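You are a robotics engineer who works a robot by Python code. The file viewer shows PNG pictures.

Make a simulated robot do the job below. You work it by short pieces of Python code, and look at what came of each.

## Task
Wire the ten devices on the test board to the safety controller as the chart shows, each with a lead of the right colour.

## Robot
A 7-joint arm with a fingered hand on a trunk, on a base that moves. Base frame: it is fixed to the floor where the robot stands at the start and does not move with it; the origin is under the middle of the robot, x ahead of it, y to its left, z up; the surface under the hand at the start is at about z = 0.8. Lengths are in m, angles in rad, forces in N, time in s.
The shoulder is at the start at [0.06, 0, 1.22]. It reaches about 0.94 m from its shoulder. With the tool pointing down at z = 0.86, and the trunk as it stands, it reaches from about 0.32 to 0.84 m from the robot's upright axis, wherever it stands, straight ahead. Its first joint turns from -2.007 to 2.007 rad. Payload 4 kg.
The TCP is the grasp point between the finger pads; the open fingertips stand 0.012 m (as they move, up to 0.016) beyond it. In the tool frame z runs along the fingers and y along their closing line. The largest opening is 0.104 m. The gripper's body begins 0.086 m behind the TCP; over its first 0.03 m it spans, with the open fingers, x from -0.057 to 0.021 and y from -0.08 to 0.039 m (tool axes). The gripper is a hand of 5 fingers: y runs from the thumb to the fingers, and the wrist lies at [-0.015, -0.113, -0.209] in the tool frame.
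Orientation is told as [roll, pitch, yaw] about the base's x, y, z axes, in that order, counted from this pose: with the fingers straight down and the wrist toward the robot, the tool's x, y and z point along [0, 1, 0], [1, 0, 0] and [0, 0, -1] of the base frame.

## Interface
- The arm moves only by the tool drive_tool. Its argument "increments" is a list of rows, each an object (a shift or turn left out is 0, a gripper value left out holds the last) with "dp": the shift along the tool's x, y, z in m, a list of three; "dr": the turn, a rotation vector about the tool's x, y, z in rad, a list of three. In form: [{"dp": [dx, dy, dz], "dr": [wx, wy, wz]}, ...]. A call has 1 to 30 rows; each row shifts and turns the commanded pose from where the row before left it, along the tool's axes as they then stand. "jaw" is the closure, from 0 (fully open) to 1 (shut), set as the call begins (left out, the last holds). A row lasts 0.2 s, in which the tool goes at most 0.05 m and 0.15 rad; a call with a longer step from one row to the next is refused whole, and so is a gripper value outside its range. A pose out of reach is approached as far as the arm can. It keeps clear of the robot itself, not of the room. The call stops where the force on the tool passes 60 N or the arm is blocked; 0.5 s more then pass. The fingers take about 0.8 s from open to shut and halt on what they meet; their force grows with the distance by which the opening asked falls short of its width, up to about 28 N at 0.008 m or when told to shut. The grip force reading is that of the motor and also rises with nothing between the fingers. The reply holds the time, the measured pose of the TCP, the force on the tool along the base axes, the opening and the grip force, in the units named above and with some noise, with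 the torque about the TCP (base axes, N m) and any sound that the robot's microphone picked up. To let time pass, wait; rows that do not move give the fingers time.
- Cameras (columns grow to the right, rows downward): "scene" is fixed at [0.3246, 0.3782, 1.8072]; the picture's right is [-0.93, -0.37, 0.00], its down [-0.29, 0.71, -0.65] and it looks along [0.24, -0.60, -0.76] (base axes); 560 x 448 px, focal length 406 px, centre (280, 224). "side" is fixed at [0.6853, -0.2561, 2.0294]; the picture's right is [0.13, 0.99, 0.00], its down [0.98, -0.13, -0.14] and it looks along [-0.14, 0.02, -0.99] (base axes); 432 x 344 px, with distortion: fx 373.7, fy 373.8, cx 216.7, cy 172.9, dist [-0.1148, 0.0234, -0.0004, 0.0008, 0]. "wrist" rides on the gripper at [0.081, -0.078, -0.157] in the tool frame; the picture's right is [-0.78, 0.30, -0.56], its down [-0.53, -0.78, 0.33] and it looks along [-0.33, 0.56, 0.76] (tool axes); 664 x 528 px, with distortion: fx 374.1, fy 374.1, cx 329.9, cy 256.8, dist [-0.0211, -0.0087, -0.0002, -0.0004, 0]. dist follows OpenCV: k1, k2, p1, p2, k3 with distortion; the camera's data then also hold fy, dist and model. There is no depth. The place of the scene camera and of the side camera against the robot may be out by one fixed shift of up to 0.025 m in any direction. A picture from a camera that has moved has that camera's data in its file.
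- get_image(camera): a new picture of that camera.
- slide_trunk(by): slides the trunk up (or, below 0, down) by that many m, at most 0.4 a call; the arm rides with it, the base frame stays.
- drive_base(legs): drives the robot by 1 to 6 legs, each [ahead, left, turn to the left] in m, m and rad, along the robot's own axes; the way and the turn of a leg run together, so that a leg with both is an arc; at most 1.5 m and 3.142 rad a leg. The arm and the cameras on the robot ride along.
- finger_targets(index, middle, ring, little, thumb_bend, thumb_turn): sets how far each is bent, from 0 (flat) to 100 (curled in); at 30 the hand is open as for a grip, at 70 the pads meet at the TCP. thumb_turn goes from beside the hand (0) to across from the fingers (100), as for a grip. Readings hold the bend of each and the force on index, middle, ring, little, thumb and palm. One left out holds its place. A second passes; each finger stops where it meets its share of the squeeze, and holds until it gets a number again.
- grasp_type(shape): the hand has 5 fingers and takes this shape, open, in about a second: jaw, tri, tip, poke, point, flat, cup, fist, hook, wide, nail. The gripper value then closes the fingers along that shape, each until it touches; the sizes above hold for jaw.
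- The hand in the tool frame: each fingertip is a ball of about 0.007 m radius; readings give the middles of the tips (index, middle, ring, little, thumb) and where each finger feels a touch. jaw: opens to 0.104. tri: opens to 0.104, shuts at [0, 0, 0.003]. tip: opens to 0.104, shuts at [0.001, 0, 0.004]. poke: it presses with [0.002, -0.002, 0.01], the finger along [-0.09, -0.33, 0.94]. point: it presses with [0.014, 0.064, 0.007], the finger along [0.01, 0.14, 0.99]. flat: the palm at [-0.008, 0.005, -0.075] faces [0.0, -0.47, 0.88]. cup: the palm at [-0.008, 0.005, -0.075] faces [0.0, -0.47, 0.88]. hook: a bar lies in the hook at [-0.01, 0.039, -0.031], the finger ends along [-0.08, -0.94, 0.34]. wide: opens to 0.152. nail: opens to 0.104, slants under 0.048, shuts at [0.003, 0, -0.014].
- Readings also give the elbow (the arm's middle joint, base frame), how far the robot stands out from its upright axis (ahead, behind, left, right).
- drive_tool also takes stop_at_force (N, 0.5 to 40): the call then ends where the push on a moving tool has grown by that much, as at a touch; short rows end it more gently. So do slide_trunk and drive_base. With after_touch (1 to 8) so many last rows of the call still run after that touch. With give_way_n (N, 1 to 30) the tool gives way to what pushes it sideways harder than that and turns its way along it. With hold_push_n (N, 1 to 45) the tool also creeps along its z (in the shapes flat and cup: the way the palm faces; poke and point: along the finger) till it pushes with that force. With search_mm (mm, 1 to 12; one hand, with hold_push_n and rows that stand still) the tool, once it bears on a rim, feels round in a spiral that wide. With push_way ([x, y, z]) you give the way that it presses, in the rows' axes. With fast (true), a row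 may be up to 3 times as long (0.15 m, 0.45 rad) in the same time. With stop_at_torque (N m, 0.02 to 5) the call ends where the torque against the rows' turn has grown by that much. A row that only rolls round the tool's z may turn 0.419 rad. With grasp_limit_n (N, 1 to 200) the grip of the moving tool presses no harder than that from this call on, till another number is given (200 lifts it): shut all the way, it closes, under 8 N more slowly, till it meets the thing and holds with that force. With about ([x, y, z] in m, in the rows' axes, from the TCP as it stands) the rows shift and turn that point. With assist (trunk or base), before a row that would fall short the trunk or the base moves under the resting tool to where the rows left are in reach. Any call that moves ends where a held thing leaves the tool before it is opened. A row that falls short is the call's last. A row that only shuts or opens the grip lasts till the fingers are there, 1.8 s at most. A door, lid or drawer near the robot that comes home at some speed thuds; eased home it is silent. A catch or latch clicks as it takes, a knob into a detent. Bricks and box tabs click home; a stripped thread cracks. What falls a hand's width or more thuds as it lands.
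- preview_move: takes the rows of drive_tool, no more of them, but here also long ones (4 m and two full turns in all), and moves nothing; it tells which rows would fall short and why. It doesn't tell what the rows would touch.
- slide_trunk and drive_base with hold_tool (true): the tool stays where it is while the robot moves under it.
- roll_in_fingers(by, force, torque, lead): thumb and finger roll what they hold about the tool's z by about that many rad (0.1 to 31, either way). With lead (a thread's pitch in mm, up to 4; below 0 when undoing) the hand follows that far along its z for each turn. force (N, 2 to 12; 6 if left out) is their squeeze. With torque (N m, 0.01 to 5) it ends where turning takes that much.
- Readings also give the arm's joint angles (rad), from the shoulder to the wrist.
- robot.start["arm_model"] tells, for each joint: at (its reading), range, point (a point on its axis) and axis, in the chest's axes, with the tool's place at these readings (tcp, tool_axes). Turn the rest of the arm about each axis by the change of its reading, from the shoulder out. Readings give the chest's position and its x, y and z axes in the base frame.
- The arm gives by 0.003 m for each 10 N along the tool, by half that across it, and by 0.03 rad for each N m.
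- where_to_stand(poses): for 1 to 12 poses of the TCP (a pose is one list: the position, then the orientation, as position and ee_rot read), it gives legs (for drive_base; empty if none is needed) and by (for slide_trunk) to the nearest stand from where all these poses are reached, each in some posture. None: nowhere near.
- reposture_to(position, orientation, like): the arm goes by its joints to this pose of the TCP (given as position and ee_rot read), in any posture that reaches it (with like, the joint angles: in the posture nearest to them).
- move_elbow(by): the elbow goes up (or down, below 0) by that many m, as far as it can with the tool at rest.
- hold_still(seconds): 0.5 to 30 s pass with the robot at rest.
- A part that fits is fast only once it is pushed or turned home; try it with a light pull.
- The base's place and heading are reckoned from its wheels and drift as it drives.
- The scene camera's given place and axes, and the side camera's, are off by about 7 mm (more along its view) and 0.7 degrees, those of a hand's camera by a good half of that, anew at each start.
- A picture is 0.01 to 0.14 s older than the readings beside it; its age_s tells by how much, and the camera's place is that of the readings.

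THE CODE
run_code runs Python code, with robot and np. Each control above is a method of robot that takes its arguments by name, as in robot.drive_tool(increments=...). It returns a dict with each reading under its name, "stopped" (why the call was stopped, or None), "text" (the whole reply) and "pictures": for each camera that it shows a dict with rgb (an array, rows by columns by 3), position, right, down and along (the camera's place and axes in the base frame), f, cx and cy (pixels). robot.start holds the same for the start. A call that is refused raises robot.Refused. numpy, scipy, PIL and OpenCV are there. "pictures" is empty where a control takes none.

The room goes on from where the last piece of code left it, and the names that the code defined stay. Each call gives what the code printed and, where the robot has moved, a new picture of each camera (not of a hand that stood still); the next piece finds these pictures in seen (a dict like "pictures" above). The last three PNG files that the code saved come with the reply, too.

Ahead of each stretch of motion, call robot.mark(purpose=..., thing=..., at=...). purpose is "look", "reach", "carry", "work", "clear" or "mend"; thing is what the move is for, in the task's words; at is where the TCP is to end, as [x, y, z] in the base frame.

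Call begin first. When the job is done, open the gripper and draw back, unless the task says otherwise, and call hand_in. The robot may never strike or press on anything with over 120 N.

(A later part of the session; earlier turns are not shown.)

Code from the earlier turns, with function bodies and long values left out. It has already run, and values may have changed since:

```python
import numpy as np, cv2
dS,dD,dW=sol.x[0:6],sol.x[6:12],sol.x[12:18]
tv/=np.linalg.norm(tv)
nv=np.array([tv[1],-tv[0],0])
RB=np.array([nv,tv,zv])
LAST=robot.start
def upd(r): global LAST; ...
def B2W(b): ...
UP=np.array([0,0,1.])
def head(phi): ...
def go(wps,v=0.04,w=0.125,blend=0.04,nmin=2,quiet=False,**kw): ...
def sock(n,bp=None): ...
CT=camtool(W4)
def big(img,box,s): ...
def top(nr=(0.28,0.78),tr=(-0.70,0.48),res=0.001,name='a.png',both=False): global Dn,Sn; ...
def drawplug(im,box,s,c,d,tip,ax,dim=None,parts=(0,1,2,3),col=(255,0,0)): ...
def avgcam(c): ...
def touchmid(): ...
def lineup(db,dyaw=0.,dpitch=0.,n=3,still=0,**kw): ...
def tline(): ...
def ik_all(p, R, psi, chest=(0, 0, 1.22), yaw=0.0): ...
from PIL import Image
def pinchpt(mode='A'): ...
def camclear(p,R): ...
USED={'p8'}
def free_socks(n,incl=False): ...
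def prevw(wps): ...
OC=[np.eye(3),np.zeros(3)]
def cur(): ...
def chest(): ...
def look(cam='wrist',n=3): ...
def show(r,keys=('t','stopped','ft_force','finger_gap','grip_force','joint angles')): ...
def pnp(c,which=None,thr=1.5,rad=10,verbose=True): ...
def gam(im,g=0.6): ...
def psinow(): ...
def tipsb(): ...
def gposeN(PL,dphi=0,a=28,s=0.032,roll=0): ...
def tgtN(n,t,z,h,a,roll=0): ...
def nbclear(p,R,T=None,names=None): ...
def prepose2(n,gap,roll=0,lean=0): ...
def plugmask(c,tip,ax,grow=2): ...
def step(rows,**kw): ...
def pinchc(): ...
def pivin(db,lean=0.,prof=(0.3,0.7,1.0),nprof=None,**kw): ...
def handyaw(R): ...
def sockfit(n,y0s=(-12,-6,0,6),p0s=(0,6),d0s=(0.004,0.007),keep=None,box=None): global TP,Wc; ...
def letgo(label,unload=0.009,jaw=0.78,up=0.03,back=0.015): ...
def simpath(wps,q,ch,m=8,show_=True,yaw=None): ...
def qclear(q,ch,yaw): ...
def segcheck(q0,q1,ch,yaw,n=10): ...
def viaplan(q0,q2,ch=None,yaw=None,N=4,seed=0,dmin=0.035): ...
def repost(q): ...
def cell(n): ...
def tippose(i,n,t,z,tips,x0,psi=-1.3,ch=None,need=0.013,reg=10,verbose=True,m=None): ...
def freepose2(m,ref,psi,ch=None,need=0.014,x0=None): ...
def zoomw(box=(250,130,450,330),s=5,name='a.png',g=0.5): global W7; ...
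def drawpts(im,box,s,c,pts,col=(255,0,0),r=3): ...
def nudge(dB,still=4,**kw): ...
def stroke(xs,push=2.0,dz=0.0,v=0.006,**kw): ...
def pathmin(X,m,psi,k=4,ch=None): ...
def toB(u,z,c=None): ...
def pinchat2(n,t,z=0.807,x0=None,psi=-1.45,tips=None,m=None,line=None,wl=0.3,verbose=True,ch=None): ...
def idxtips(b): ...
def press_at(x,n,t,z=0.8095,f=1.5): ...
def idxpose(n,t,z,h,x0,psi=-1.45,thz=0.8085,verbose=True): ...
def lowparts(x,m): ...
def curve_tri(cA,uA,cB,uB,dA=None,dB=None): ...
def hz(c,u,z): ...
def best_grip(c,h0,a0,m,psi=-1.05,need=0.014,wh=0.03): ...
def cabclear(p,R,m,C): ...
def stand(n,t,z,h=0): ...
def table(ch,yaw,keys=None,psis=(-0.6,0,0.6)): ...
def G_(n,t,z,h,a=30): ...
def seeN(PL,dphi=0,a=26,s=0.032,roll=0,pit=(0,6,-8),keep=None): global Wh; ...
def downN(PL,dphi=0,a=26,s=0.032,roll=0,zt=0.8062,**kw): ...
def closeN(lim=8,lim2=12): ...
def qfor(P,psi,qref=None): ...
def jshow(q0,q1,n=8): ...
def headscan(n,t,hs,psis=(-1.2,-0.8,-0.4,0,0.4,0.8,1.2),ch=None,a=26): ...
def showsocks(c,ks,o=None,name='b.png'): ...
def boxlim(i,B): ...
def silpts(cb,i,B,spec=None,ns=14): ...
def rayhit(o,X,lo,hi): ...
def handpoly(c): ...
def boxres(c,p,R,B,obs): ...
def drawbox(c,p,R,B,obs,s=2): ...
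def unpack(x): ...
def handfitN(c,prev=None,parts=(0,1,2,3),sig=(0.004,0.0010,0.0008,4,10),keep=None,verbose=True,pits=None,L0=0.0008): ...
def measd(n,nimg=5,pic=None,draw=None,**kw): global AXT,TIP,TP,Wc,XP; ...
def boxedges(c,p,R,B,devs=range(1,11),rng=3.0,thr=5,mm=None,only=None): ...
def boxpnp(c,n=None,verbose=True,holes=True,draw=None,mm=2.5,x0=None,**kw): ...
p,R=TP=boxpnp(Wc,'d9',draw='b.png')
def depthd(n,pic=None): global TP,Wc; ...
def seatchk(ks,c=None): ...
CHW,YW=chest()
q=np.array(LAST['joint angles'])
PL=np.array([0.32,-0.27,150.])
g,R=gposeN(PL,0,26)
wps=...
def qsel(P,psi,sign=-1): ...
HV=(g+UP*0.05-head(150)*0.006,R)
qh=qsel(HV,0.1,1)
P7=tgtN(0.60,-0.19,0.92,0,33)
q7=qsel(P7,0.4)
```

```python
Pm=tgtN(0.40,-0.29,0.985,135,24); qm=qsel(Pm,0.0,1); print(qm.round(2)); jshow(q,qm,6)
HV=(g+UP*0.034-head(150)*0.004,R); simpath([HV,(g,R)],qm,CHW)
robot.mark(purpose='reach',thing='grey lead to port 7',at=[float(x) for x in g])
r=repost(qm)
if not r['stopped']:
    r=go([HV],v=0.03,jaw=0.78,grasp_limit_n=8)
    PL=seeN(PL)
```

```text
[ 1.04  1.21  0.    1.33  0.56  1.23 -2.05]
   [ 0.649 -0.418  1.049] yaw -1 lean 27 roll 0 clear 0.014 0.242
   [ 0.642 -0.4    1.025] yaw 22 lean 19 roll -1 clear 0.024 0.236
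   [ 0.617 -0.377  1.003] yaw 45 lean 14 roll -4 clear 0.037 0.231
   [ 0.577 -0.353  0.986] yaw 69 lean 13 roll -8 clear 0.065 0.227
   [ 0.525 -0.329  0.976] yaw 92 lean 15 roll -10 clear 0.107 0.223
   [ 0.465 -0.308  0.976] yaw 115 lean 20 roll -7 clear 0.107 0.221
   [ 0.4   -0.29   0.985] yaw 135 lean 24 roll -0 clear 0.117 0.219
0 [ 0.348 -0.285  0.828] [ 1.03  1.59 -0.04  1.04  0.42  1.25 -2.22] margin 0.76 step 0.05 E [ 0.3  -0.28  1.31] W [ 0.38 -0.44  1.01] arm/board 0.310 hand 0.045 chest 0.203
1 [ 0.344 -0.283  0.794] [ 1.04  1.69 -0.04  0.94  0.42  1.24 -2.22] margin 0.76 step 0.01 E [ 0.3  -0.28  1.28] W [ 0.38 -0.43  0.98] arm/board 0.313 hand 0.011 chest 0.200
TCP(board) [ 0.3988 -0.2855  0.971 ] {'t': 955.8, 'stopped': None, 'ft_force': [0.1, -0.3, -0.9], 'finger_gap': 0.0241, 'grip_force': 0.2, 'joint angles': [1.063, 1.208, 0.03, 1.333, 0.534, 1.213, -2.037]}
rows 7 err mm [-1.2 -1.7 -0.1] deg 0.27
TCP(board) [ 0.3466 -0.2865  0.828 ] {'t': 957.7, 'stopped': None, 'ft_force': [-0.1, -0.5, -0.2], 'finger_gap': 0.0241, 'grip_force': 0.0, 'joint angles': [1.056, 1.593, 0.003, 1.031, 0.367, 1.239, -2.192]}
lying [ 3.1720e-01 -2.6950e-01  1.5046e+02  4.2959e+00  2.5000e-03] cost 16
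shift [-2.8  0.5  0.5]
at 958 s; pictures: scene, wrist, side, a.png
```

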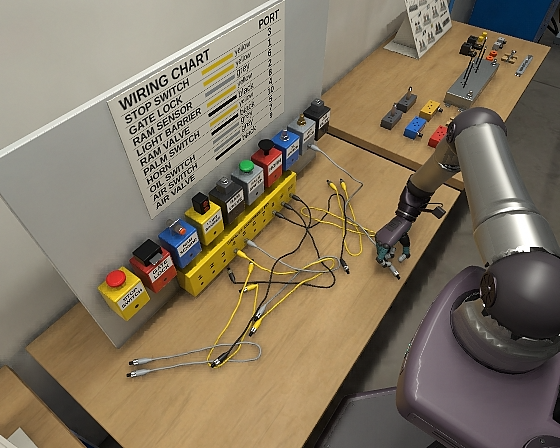

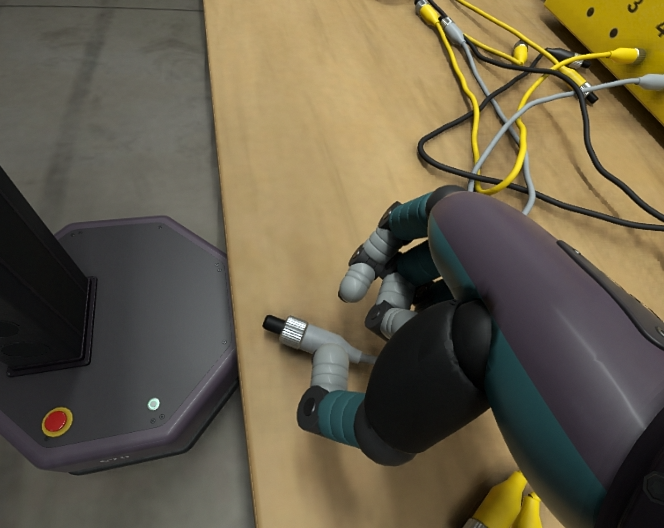

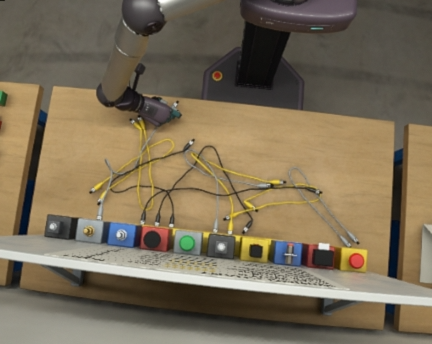

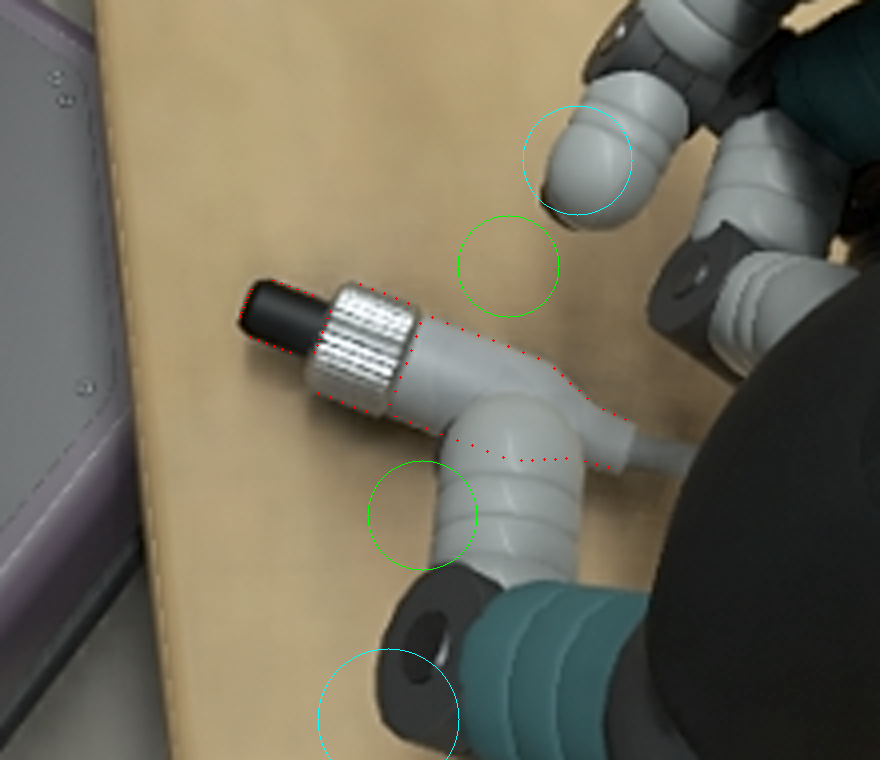

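```python
r=downN(PL,zt=0.8075)
def settle(F=3.5):
    for i in range(2):
        f=LAST['ft_force'][2]; ff=LAST['finger forces']
        if f>F-1.0 and ff[0]>0.2 and ff[4]>0.2: break
        if f>6: break
        R=cur()[1]; r=upd(robot.drive_tool(increments=[dict(dp=list(R.T@(-UP*0.0014)))])); print('  lower: F',r['ft_force'],r['finger forces'],tipsb()[[0,4],2])
settle()
ff=LAST['finger forces']
if not LAST['stopped'] and LAST['ft_force'][2]<9 and ff[4]>0.1:
    r=closeN(); Wc=avgcam(look(n=4)[0]); XP,TIP,AXT=handfitN(Wc,[0.0305,0.002,0.014,0,7]); print('delta',pinchpt('A')[1])
    box=(220,270,380,380); im=big(Wc['rgb'],box,5); drawplug(im,box,5,CT,dW,TIP,AXT); Image.fromarray(im).save('a.png')
```

```text
rows 7 err mm [-0.9  1.7  0.2] deg 0.42
TCP(board) [ 0.341  -0.2807  0.7938] {'t': 959.4, 'stopped': None, 'ft_force': [-0.4, 0.1, 0.3], 'finger_gap': 0.0241, 'grip_force': 0.0, 'joint angles': [1.049, 1.681, -0.014, 0.956, 0.389, 1.239, -2.218]}
F [-0.4, 0.1, 0.3] M [-0.01, 0.01, 0.05] [0.0, 0.0, 0.1, 0.0, 0.1, 0.1] touch [] tips [[0.3541, -0.2668, 0.8071], [0.3349, -0.2995, 0.8081]]
  lower: F [-1.1, -0.2, 5.1] [1.3, 0.2, 0.0, 0.0, 3.2, 0.0] [0.8056 0.8066]
shut 8.3 0.0112 [5.1, 0.0, 0.1, 0.0, 7.4, 0.0] [-0.9, -0.9, 1.9] [0.8076 0.8094]
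lift None 5.6 0.0083 [6.3, 0.0, 0.1, 0.0, 6.3, 0.0] [0.816  0.8174]
   idx [ -4.7 -11.7  12.6] thb [-5.8 14.  14. ] touch [-4.8 -6.3 11.8] [-5.6  7.4 14.3]
hand: s,L,U,yaw,pitch [30.9  2.5 15.2  1.3  5.1] sd [0.1 0.2 0.5 0.3 0.7] spread [0.3 0.4 0.7 1.4 3.3] 4 finger mid [-5.2  1.2 13.3] cost 28
delta -0.0006867420182684328
at 963 s; pictures: scene, wrist, side, a.png
```

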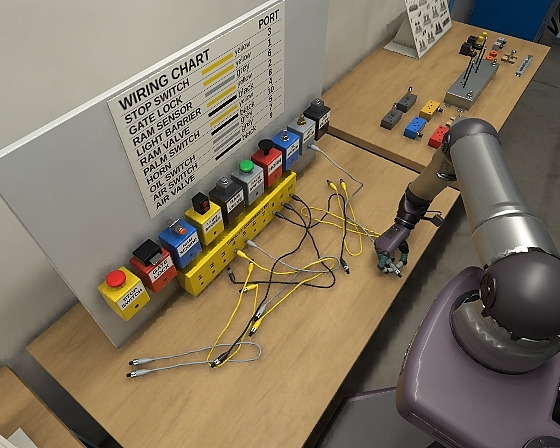

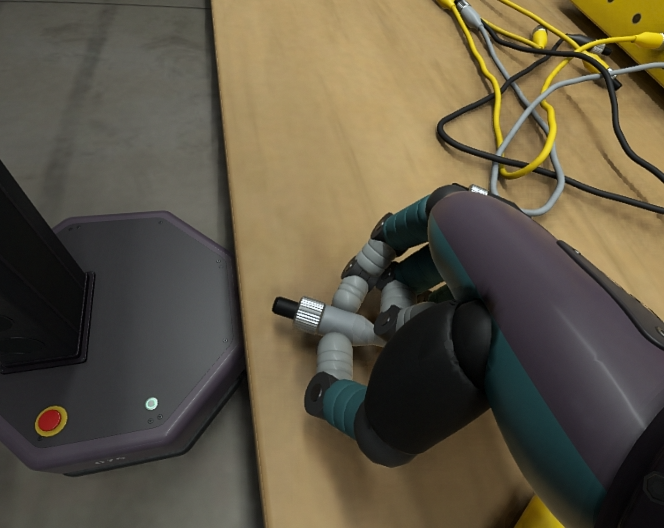

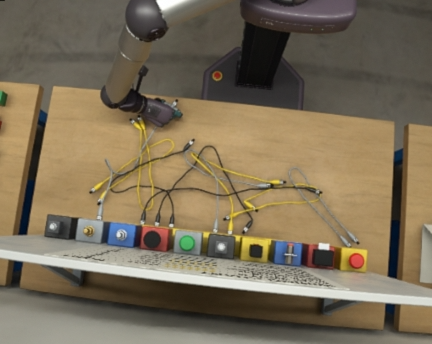

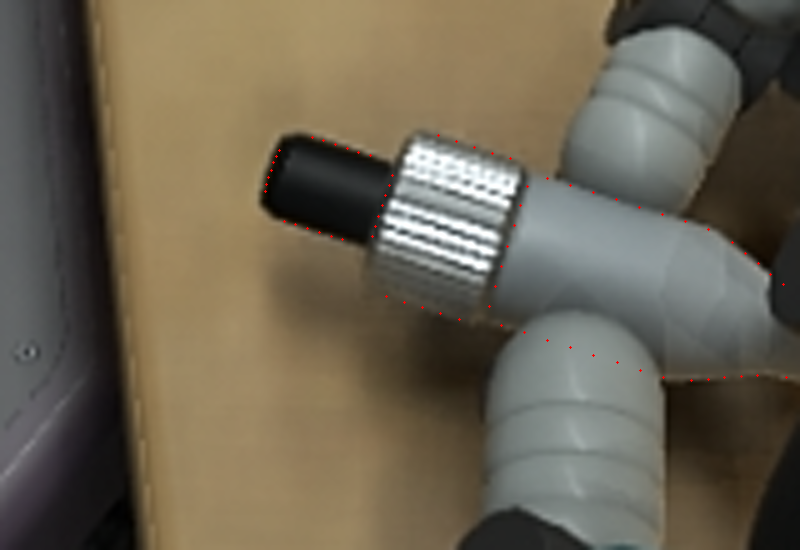

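```python
q=np.array(LAST['joint angles']); CHW,YW=chest()
Pa=tgtN(0.40,-0.26,0.92,125,26); qa=simpath([tgtN(0.35,-0.28,0.85,148,26),Pa],q,CHW)
for P7,psi in ((tgtN(0.60,-0.19,0.92,5,31,-5),0.3),(tgtN(0.58,-0.19,0.93,20,30,-3),0.3)):
    q7=qsel(P7,psi); print(q7.round(2)); jshow(qa,q7,6)
for roll in (-12,-16):
    pp,Rp=prepose2('p7',0.007,roll,4); print(np.degrees(RB@Rp@AXT)[1:].round(1),handyaw(Rp),'cam %.3f'%camclear(pp,Rp),nbclear(pp,Rp),nbclear(pp+0.018*nv,Rp))
simpath([(pp-0.03*nv+UP*0.012,Rp),(pp,Rp)],q7,CHW)
```

```text
0 [ 0.347 -0.277  0.836] [ 1.05  1.55 -0.01  1.11  0.41  1.2  -2.2 ] margin 0.78 step 0.02 E [ 0.3  -0.29  1.33] W [ 0.38 -0.43  1.02] arm/board 0.317 hand 0.026 chest 0.200
1 [ 0.398 -0.256  0.906] [ 1.1   1.33  0.07  1.37  0.63  1.04 -2.01] margin 0.82 step 0.03 E [ 0.28 -0.29  1.4 ] W [ 0.37 -0.41  1.09] arm/board 0.321 hand 0.062 chest 0.187
[ 0.49  1.32  0.25  1.77  0.67 -0.98  0.43]
   [ 0.4  -0.26  0.92] yaw 125 lean 26 roll -0 clear 0.052 0.202
   [ 0.436 -0.244  0.887] yaw 107 lean 24 roll -16 clear 0.019 0.193
   [ 0.472 -0.231  0.863] yaw 84 lean 16 roll -24 clear -0.004 0.187
   [ 0.508 -0.222  0.852] yaw 59 lean 8 roll -23 clear -0.017 0.184
   [ 0.543 -0.214  0.855] yaw 37 lean 7 roll -14 clear -0.014 0.184
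   [ 0.575 -0.205  0.878] yaw 20 lean 15 roll -3 clear 0.008 0.186
   [ 0.6  -0.19  0.92] yaw 5 lean 31 roll 5 clear 0.053 0.191
[ 0.66  1.27  0.26  1.88  0.29 -0.9   0.41]
   [ 0.4  -0.26  0.92] yaw 125 lean 26 roll -0 clear 0.052 0.202
   [ 0.416 -0.246  0.888] yaw 109 lean 25 roll -17 clear 0.021 0.191
   [ 0.437 -0.237  0.866] yaw 88 lean 16 roll -26 clear -0.001 0.182
   [ 0.466 -0.231  0.856] yaw 66 lean 7 roll -25 clear -0.012 0.174
   [ 0.502 -0.224  0.861] yaw 47 lean 5 roll -16 clear -0.008 0.168
   [ 0.542 -0.212  0.886] yaw 32 lean 13 roll -4 clear 0.016 0.165
   [ 0.58 -0.19  0.93] yaw 20 lean 30 roll 3 clear 0.062 0.163
[0.8 3.9] -1.342063236894856 cam 0.031 (6.6, 'index') (3.5, 'index')
[1.1 3.8] -1.365732417399959 cam 0.031 (8.5, 'index') (5.6, 'index')
0 [ 0.677 -0.195  0.842] [ 0.37  1.64  0.32  1.29  0.85 -1.15  0.21] margin 0.82 step 0.10 E [ 0.45 -0.11  1.3 ] W [ 0.56 -0.04  0.97] arm/board 0.139 hand 0.059 chest 0.176
1 [ 0.707 -0.195  0.83 ] [ 0.35  1.7   0.34  1.14  0.89 -1.1   0.12] margin 0.87 step 0.02 E [ 0.45 -0.1   1.28] W [ 0.59 -0.04  0.96] arm/board 0.109 hand 0.037 chest 0.231
at 963 s; pictures: none, as the robot has not moved
```

```python
Pa=tgtN(0.42,-0.25,0.965,115,22); qa=simpath([tgtN(0.35,-0.28,0.86,147,26),Pa],q,CHW,show_=False)
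P7=tgtN(0.59,-0.19,0.925,10,29,-5); q7=qsel(P7,0.3); jshow(qa,q7,6)
pp,Rp=prepose2('p7',0.007,-15,3)
robot.mark(purpose='carry',thing='grey lead to port 7',at=[float(x) for x in pp])
r=go([tgtN(0.35,-0.28,0.86,147,26),Pa],v=0.025); tline()
if not r['stopped'] and touchmid() is not None:
    r=repost(q7); tline()
    Wc=avgcam(look(n=4)[0]); XP,TIP,AXT=handfitN(Wc,XP); p_,R_,o=pnp(Wc,free_socks('p7',True),rad=6)
```

```text
[ 0.42  -0.25   0.965] yaw 115 lean 22 roll -0 clear 0.096 0.191
   [ 0.441 -0.236  0.928] yaw 99 lean 21 roll -15 clear 0.060 0.182
   [ 0.464 -0.227  0.9  ] yaw 78 lean 14 roll -23 clear 0.032 0.177
   [ 0.492 -0.221  0.883] yaw 56 lean 7 roll -22 clear 0.014 0.174
   [ 0.524 -0.216  0.88 ] yaw 38 lean 6 roll -13 clear 0.010 0.174
   [ 0.558 -0.207  0.894] yaw 23 lean 13 roll -2 clear 0.024 0.177
   [ 0.59  -0.19   0.925] yaw 10 lean 29 roll 5 clear 0.057 0.181
rows 9 err mm [0.3 0.8 2. ] deg 0.37
TCP(board) [ 0.4197 -0.2456  0.9528] {'t': 965.0, 'stopped': None, 'ft_force': [0.7, 0.3, -0.4], 'finger_gap': 0.0083, 'grip_force': 5.5, 'joint angles': [1.133, 1.157, 0.124, 1.585, 0.761, 0.878, -2.012]}
   idx [ -4.7 -11.7  12.6] thb [-5.8 14.  14. ] touch [-5.1 -6.5 12.5] [-5.7  8.2 14.2]
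TCP(board) [ 0.5962 -0.1915  0.9113] {'t': 969.9, 'stopped': None, 'ft_force': [-0.7, -0.5, -0.9], 'finger_gap': 0.0078, 'grip_force': 5.4, 'joint angles': [1.021, 1.634, 0.757, 1.772, 0.353, -1.225, -0.164]}
   idx [ -4.7 -11.7  12.6] thb [-5.8 14.  14. ] touch [-4.5 -5.9 13.2] [-6.1  9.2 14.7]
hand: s,L,U,yaw,pitch [32.   2.5 14.1  1.1  7.6] sd [0.1 0.2 0.4 0.4 0.9] spread [0.  0.  0.1 0.6 1.4] 4 finger mid [-5.2  1.2 13.3] cost 29
pnp ['p6', 'p7', 'd7'] shift mm [-2.2  0.   0.1] mrad [-0.1  0.8  0.5] max res 0.2
at 970 s; pictures: scene, wrist, side
```

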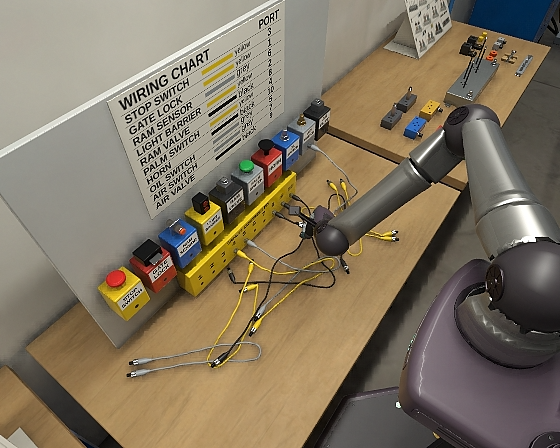

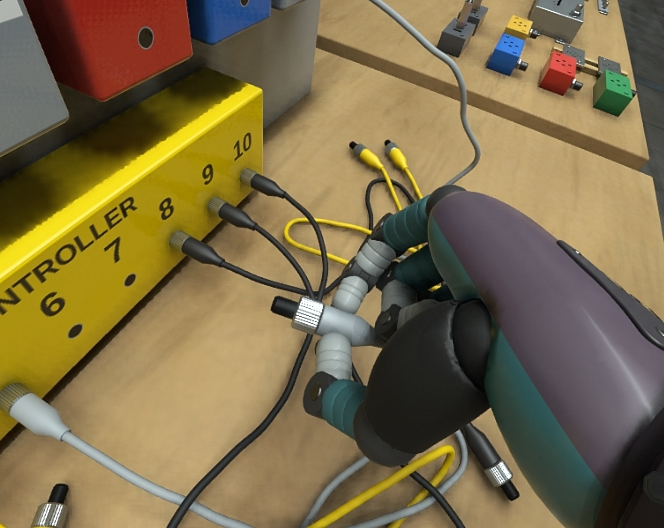

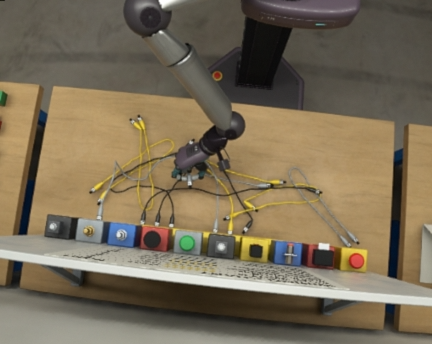

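```python
r=upd(robot.move_elbow(by=0.09)); show(r); print(psinow())
OC[1]=OC[1]+B2W([-0.001,0.0004,0])
pp,Rp=prepose2('p7',0.006,-15,5); q=np.array(LAST['joint angles']); CHW,YW=chest()
wps=[(pp-0.04*nv+UP*0.016,Rp),(pp-0.012*nv,Rp),(pp,Rp)]; simpath(wps,q,CHW); print([nbclear(*w) for w in wps],handyaw(Rp))
r=go(wps,v=0.02,blend=0.008); tline(); d_,a_=measd('p7')
```

```text
TCP(board) [ 0.5961 -0.1915  0.9113] {'t': 970.9, 'stopped': None, 'ft_force': [0.3, -0.7, 0.2], 'finger_gap': 0.0078, 'grip_force': 5.6, 'joint angles': [1.021, 1.634, 0.757, 1.772, 0.353, -1.225, -0.164]}
1.0
0 [ 0.667 -0.195  0.846] [ 0.73  1.89  0.81  1.27  0.41 -1.37 -0.14] margin 0.64 step 0.08 E [ 0.37 -0.2   1.23] W [ 0.55 -0.04  0.98] arm/board 0.145 hand 0.065 chest 0.144
1 [ 0.695 -0.195  0.83 ] [ 0.65  1.94  0.83  1.11  0.42 -1.3  -0.18] margin 0.65 step 0.02 E [ 0.38 -0.18  1.22] W [ 0.58 -0.04  0.97] arm/board 0.117 hand 0.045 chest 0.180
2 [ 0.707 -0.195  0.83 ] [ 0.63  1.94  0.85  1.06  0.44 -1.27 -0.21] margin 0.71 step 0.01 E [ 0.39 -0.17  1.22] W [ 0.59 -0.04  0.97] arm/board 0.105 hand 0.033 chest 0.192
[(37.3, 'index_tip'), (11.3, 'index'), (8.3, 'index')] -1.1313659737865573
rows 9 err mm [-1.1  1.2 -0.5] deg 0.32
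TCP(board) [ 0.7055 -0.1933  0.8296] {'t': 973.6, 'stopped': None, 'ft_force': [0.2, -0.3, -0.6], 'finger_gap': 0.0086, 'grip_force': 5.3, 'joint angles': [0.634, 1.906, 0.831, 1.103, 0.461, -1.283, -0.192]}
   idx [ -3.4 -11.1  13.2] thb [-5.8 14.  14. ] touch [-4.5 -6.  12.3] [-5.5  9.3 14.3]
hand: s,L,U,yaw,pitch [31.3  2.3 14.1  1.9  6.7] sd [0.1 0.1 0.3 0.3 0.6] spread [0. 0. 0. 0. 0.] 2 finger mid [-4.6  1.4 13.6] cost 23
pnp ['p6', 'p7'] shift mm [-0.1 -0.3  0. ] mrad [ 0.3 -0.  -0.8] max res 0.2
socket - tip [ 6.8 -1.5  0.3] yaw/pitch [2.  3.9] hand yaw -1.0 lean 29.7 cam 0.028
at 974 s; pictures: scene, wrist, side, a.png
```

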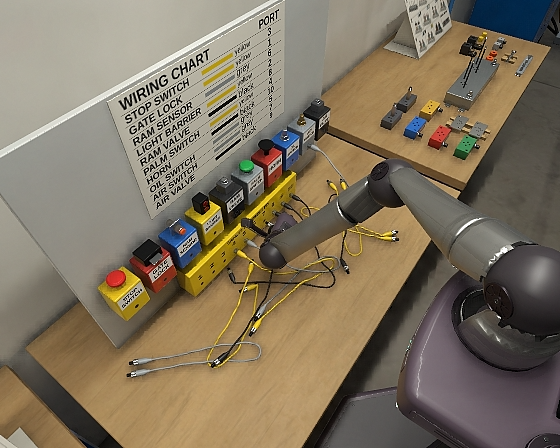

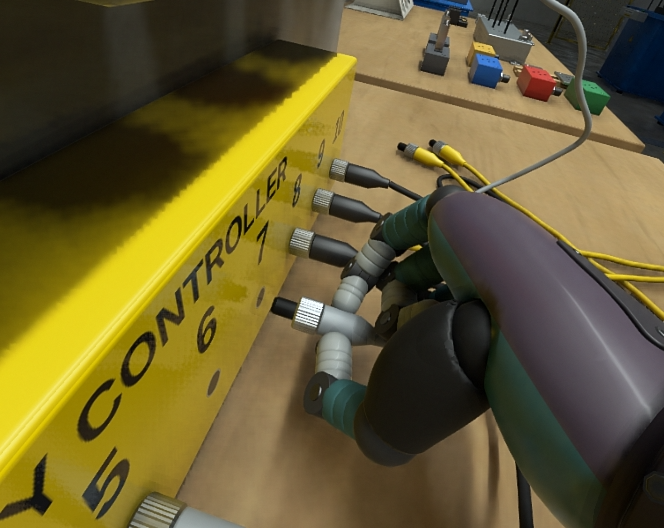

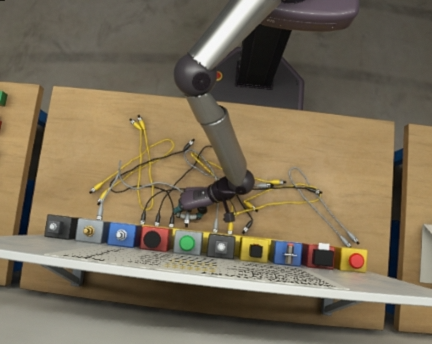

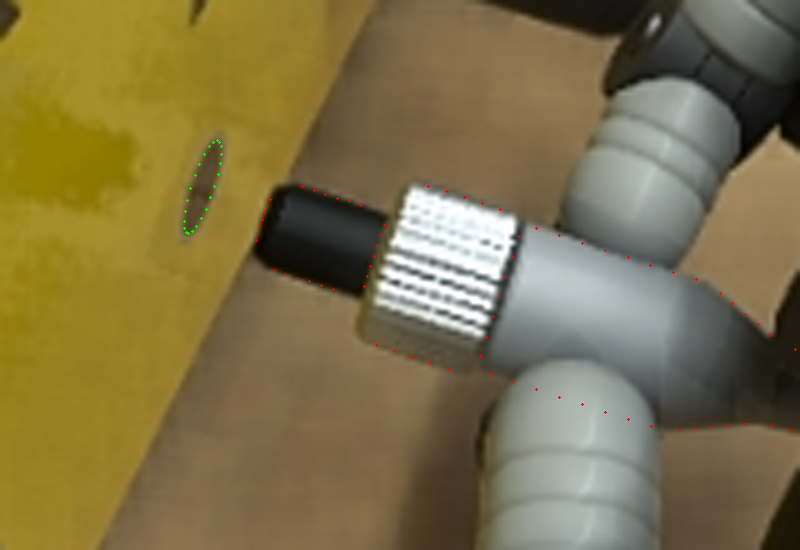

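```python
robot.mark(purpose='work',thing='grey lead into port 7',at=[float(x) for x in cur()[0]+B2W(d_+[0.011,0,0.002])])
r=lineup([d_[0]-0.003,d_[1],d_[2]],dyaw=-2,dpitch=1.5,n=3); show(r); tline(); d_,a_=measd('p7')
```

```text
TCP(board) [ 0.7105 -0.1953  0.8306] {'t': 974.6, 'stopped': None, 'ft_force': [0.1, 0.4, -0.8], 'finger_gap': 0.0086, 'grip_force': 5.4, 'joint angles': [0.621, 1.93, 0.864, 1.061, 0.45, -1.3, -0.182]}
   idx [ -3.4 -11.1  13.2] thb [-5.8 14.  14. ] touch [-4.7 -5.9 12.3] [-6.2  9.7 14.2]
hand: s,L,U,yaw,pitch [31.3  2.3 14.2  2.5  7.5] sd [0.1 0.1 0.3 0.3 0.6] spread [0.  0.1 0.1 0.6 1.4] 3 finger mid [-4.6  1.4 13.6] cost 23
pnp ['p6', 'p7'] shift mm [-0.1  0.1 -0.1] mrad [ 0.3  0.  -1.2] max res 0.3
socket - tip [ 2.6  1.1 -1.9] yaw/pitch [0.6 5.9] hand yaw -3.6 lean 31.1 cam 0.022
at 975 s; pictures: scene, wrist, side, a.png
```

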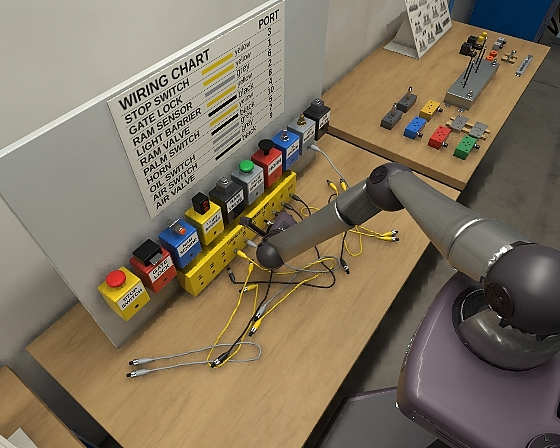

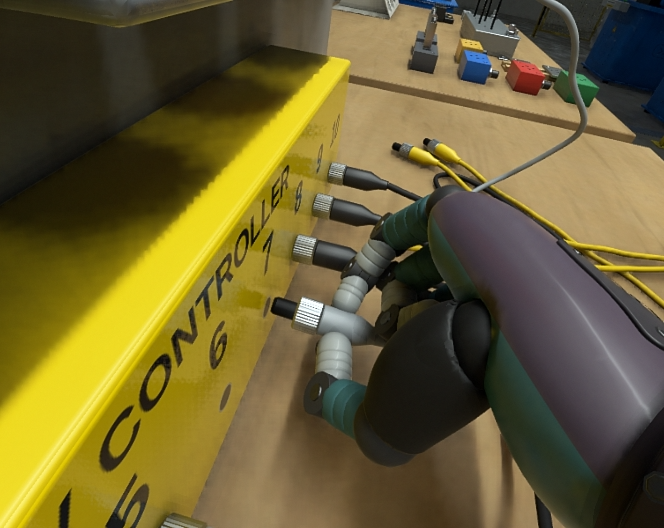

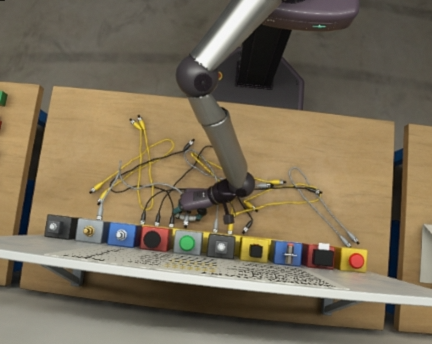

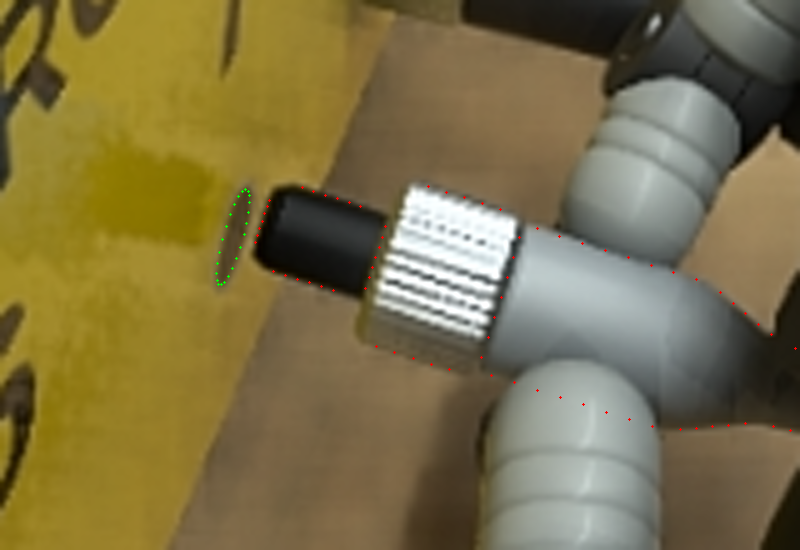

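```python
r=step([[0.0005,0.0010,-0.0016],[0.0007,0,0]]); d_,a_=measd('p7')
```

```text
adv [ 1.2  1.3 -0.9] F [0.4 0.1 0.1] grip 5.6 None HEARD None
   idx [ -3.4 -11.1  13.2] thb [-5.8 14.  14. ] touch [-5.1 -5.7 12.9] [-6.3  8.9 14.3]
hand: s,L,U,yaw,pitch [31.3  2.3 14.1  2.2  6.4] sd [0.1 0.1 0.3 0.3 0.6] spread [0.  0.  0.  0.  0.1] 2 finger mid [-4.6  1.4 13.6] cost 20
pnp ['p6', 'p7'] shift mm [-0.1 -0.4 -0.9] mrad [ 0.8  0.1 -1.3] max res 0.4
socket - tip [1.  0.8 1.8] yaw/pitch [-0.1  5. ] hand yaw -3.6 lean 31.1 cam 0.021
at 975 s; pictures: scene, wrist, side, a.png
```

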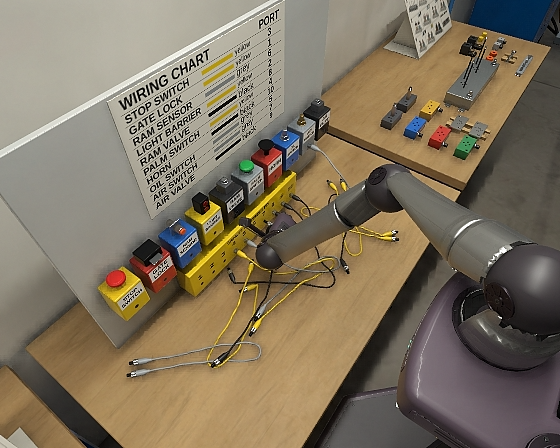

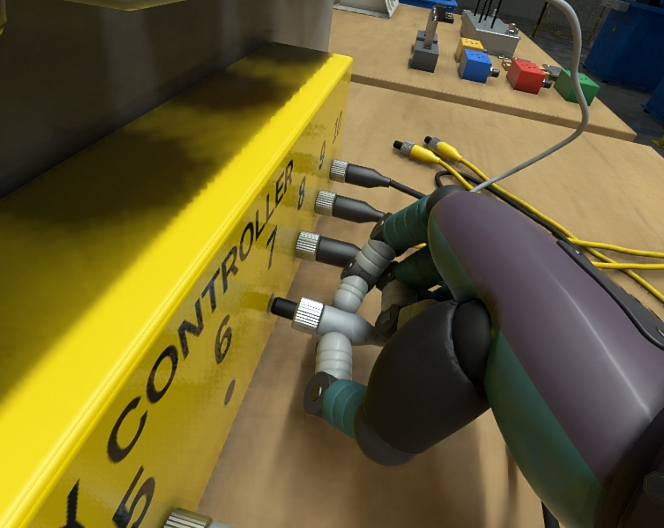

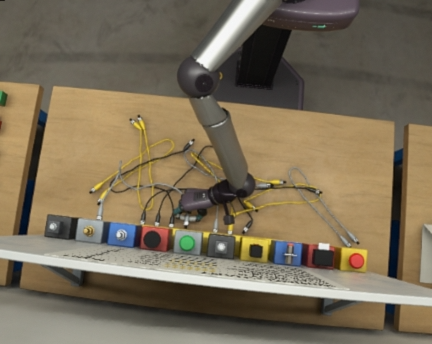

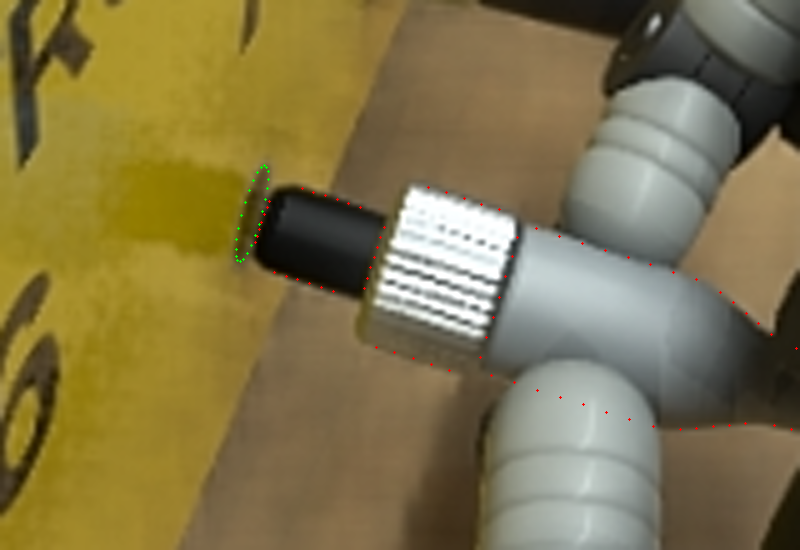

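```python
XPk=XP.copy(); TIPk=TIP.copy()
r=step([[0.0005,0.0,0.0007],[0.0015,0,0.0001],[0.0018,0,0.0002]])
xd,P_=depthd('p7'); print('tip by old fit',(RB@(sock('p7')-(TP[0]+TP[1]@TIPk))*1e3).round(1))
Image.fromarray(gam(big(Wc['rgb'],(250,280,330,340),10),0.7)).save('c.png')
```

```text
adv [ 2.7 -0.1  0.6] F [-2.  -0.1 -0.9] grip 5.6 None HEARD None
   idx [ -3.4 -11.1  13.2] thb [-5.8 14.  14. ] touch [-4.5 -5.3 14. ] [-5.3  8.7 14.1]
pnp ['p6'] shift mm [ 0.2 -0.3  0.2] mrad [ 0.1 -0.  -0.1] max res 0.0
   pinch-socket [-28.8  -1.4  -3.1] | depth,yaw,pitch,t,z [ 1.5  2.4  6.9  0.  -0.3] cost 12
tip by old fit [-2.4  0.4  0.1]
at 976 s; pictures: scene, wrist, side, a.png, c.png
```

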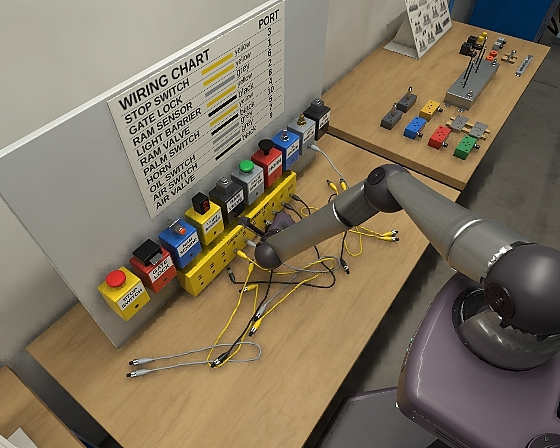

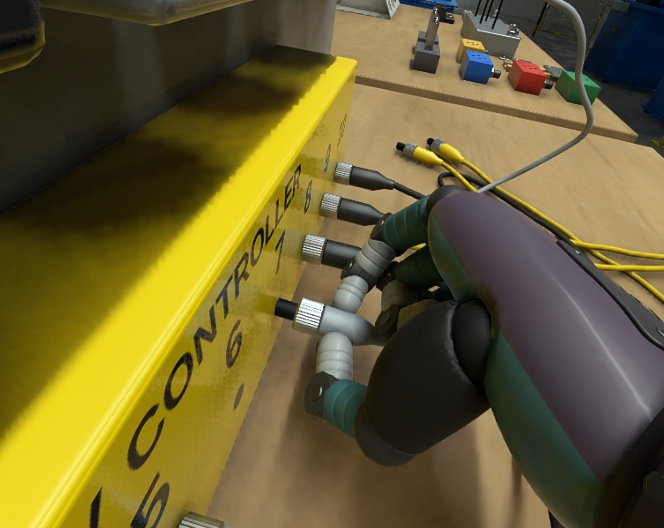

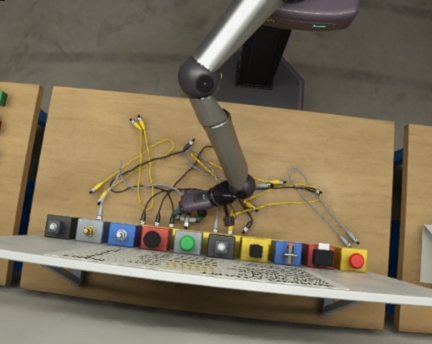

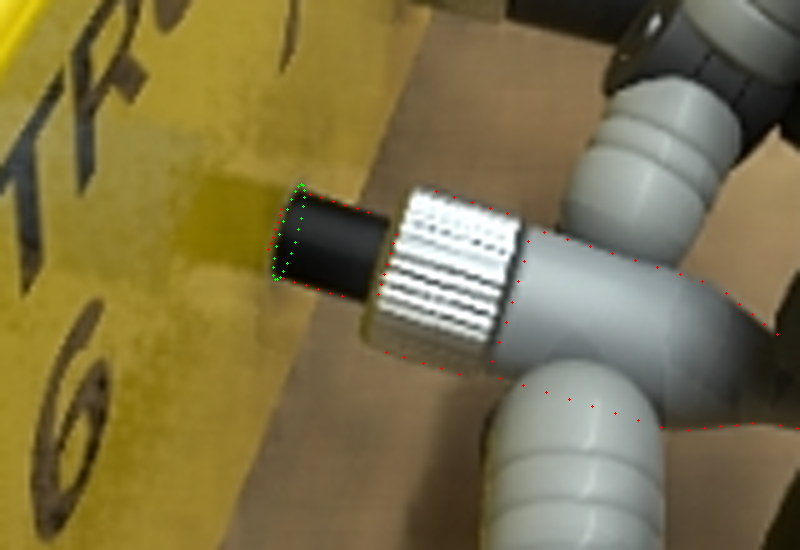

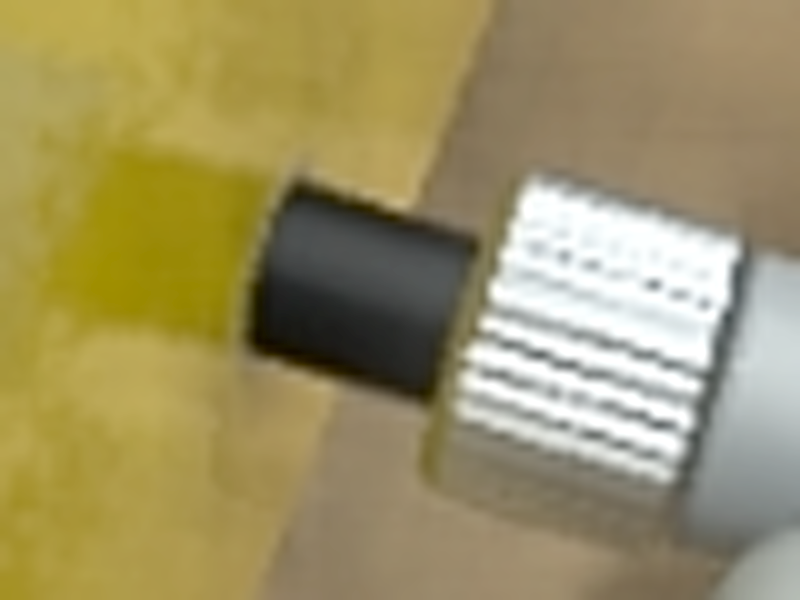

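```python
r=pivin([0.0055,0.0011,0.0026],lean=3.5,prof=(0.3,0.65,0.9,1.0),nprof=(0.15,0.4,0.7,1.0),jaw=1.0,grasp_limit_n=13)
print(r['finger forces'])
if not r['stopped']: xd,P_=depthd('p7')
```

```text
pinch adv [3.4 2.4 2.6] F [-6.1 -0.5 -1.2] grip 12.2 None HEARD None cam 0.025 (10.2, 'index')
   idx [ -4.7 -10.3  12.9] thb [-7.2 13.1 13.7] touch [-4.3 -5.2 12.1] [-4.5  7.6 12.1]
[12.3, 0.0, 0.0, 0.1, 12.1, 0.1]
pnp ['p6'] shift mm [ 0.8 -0.9  0.6] mrad [ 0.3 -0.  -0.3] max res 0.1
   pinch-socket [-26.   -0.1   0.1] | depth,yaw,pitch,t,z [ 4.5  0.4  0.9 -0.3 -0.1] cost 39
at 977 s; pictures: scene, wrist, side, a.png
```

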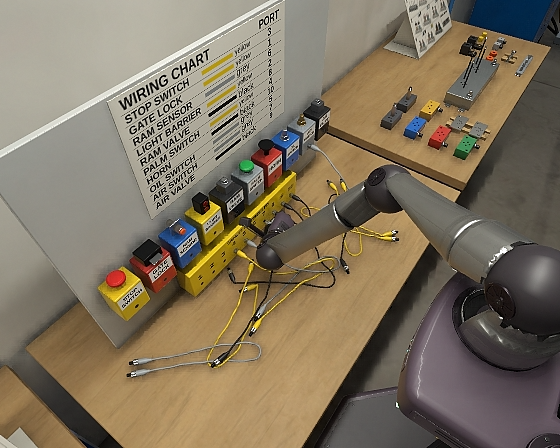

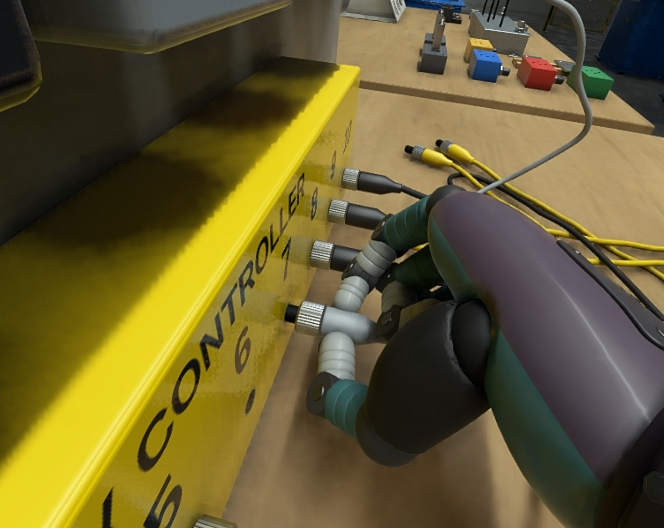

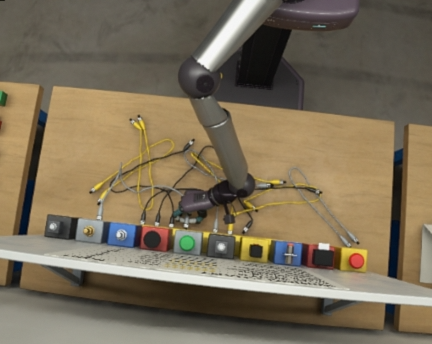

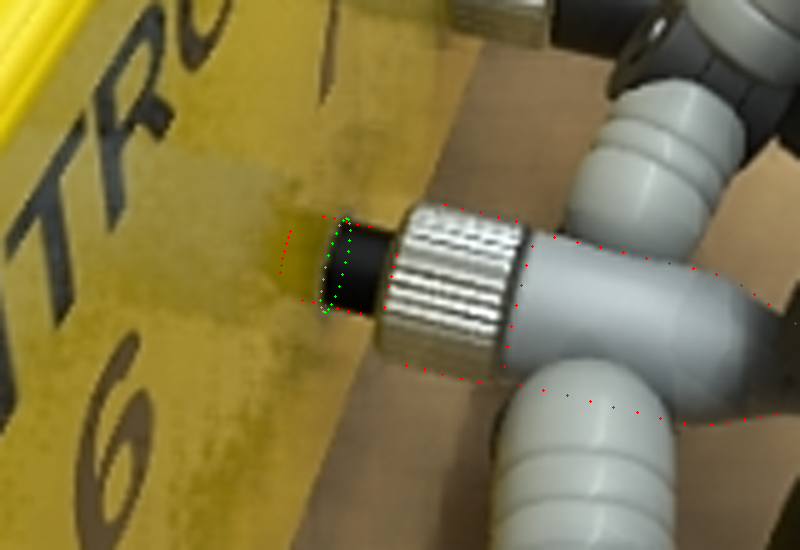

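```python
r=step([[0.0025,0,0],[0.003,0,0],[0.003,0,0],[0.003,0,0],[0.002,0,0]],jaw=1.0,grasp_limit_n=13,stop_at_force=16)
print(r['finger forces'],camclear(*cur())); c=look(n=2)[0]; Image.fromarray(big(c['rgb'],(220,260,380,370),5)).save('a.png')
```

```text
adv [9.9 0.4 0.1] F [-15.7  -0.2   0.7] grip 12.9 None HEARD snap
   idx [ -5.9 -11.2  13.1] thb [-9.3 13.4 13.6] touch [-4.  -6.7 13.1] [-5.4  7.9 11.2]
[15.5, 0.0, 0.0, 0.1, 15.3, 0.0] 0.015097129751611389
at 979 s; pictures: scene, wrist, side, a.png
```

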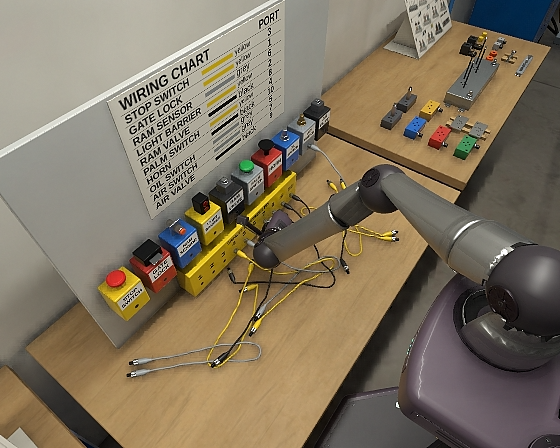

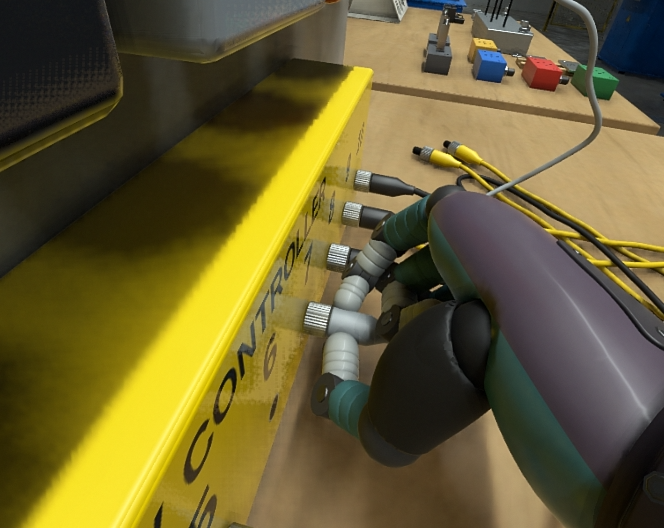

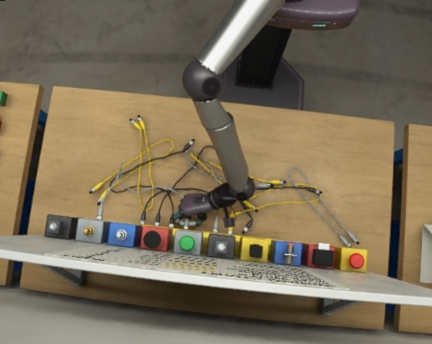

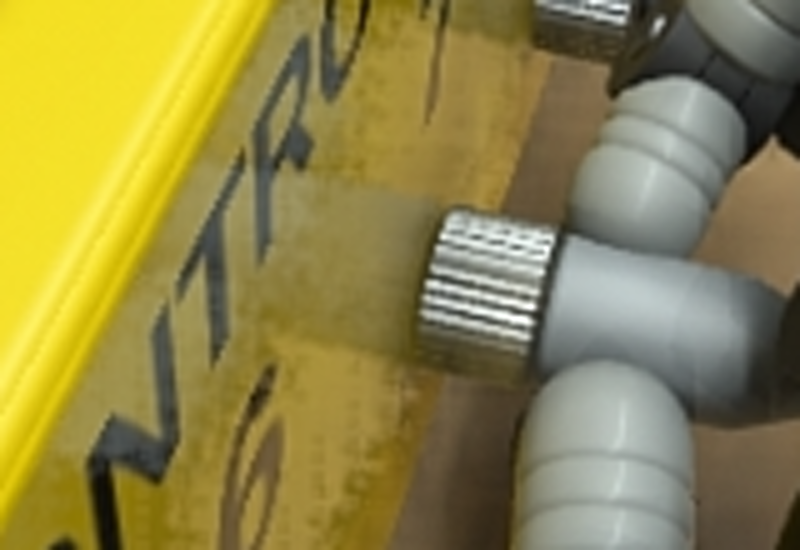

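```python
USED.add('p7'); p,R=cur()
robot.mark(purpose='clear',thing='grey lead in port 7',at=[float(x) for x in p+UP*0.06-nv*0.07])
r=pivin([-0.0085,0,0],lean=-3.5,prof=(0.5,1.0))
r=upd(robot.drive_tool(increments=[dict(dp=[0,0,0])],jaw=0.83)); print(r['finger forces'],r['ft_force'],r['finger_gap']); p,R=cur()
r=go([(p+UP*0.026-nv*0.008+tv*0.004,R),(p+UP*0.06-nv*0.07+tv*0.01,R)],v=0.022,blend=0.012)
seatchk(['p7','p8','p9','p10']); top()
```

```text
pinch adv [-0.9 -1.6  0.6] F [0.9 0.1 1.5] grip 5.7 None HEARD None cam 0.006 (-4.2, 'thumb')
   idx [ -4.9 -11.1  13.8] thb [-6.5 12.6 14.5] touch [-3.6 -5.4 12.6] [-7.   7.9 13.1]
[0.1, 1.7, 0.1, 0.0, 0.1, 0.0] [-1.3, 0.9, 1.7] 0.0191
rows 7 err mm [-0.9  0.4 -2.9] deg 0.28
TCP(board) [ 0.6545 -0.1824  0.8915] {'t': 983.0, 'stopped': None, 'ft_force': [-0.1, -0.6, 0.3], 'finger_gap': 0.0179, 'grip_force': 0.0, 'joint angles': [0.74, 1.738, 0.805, 1.473, 0.503, -1.471, -0.084]}
pnp ['p6', 'd6', 'd7', 'd8'] shift mm [ 0.3 -0.8  0.2] mrad [-0.1 -0.4 -1.4] max res 0.3
p7 depth,yaw,pitch,t,z [ 9.2 -2.1 -3.2 -0.1  0.1] cost -2
p8 depth,yaw,pitch,t,z [10.4 -1.8 -1.8  0.   0. ] cost -4
p9 depth,yaw,pitch,t,z [10.2 -4.9 -2.4  0.1 -0. ] cost -4
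p10 depth,yaw,pitch,t,z [10.4 -4.1 -2.1  0.1 -0. ] cost -6
at 983 s; pictures: scene, wrist, side, b.png, a.png
```

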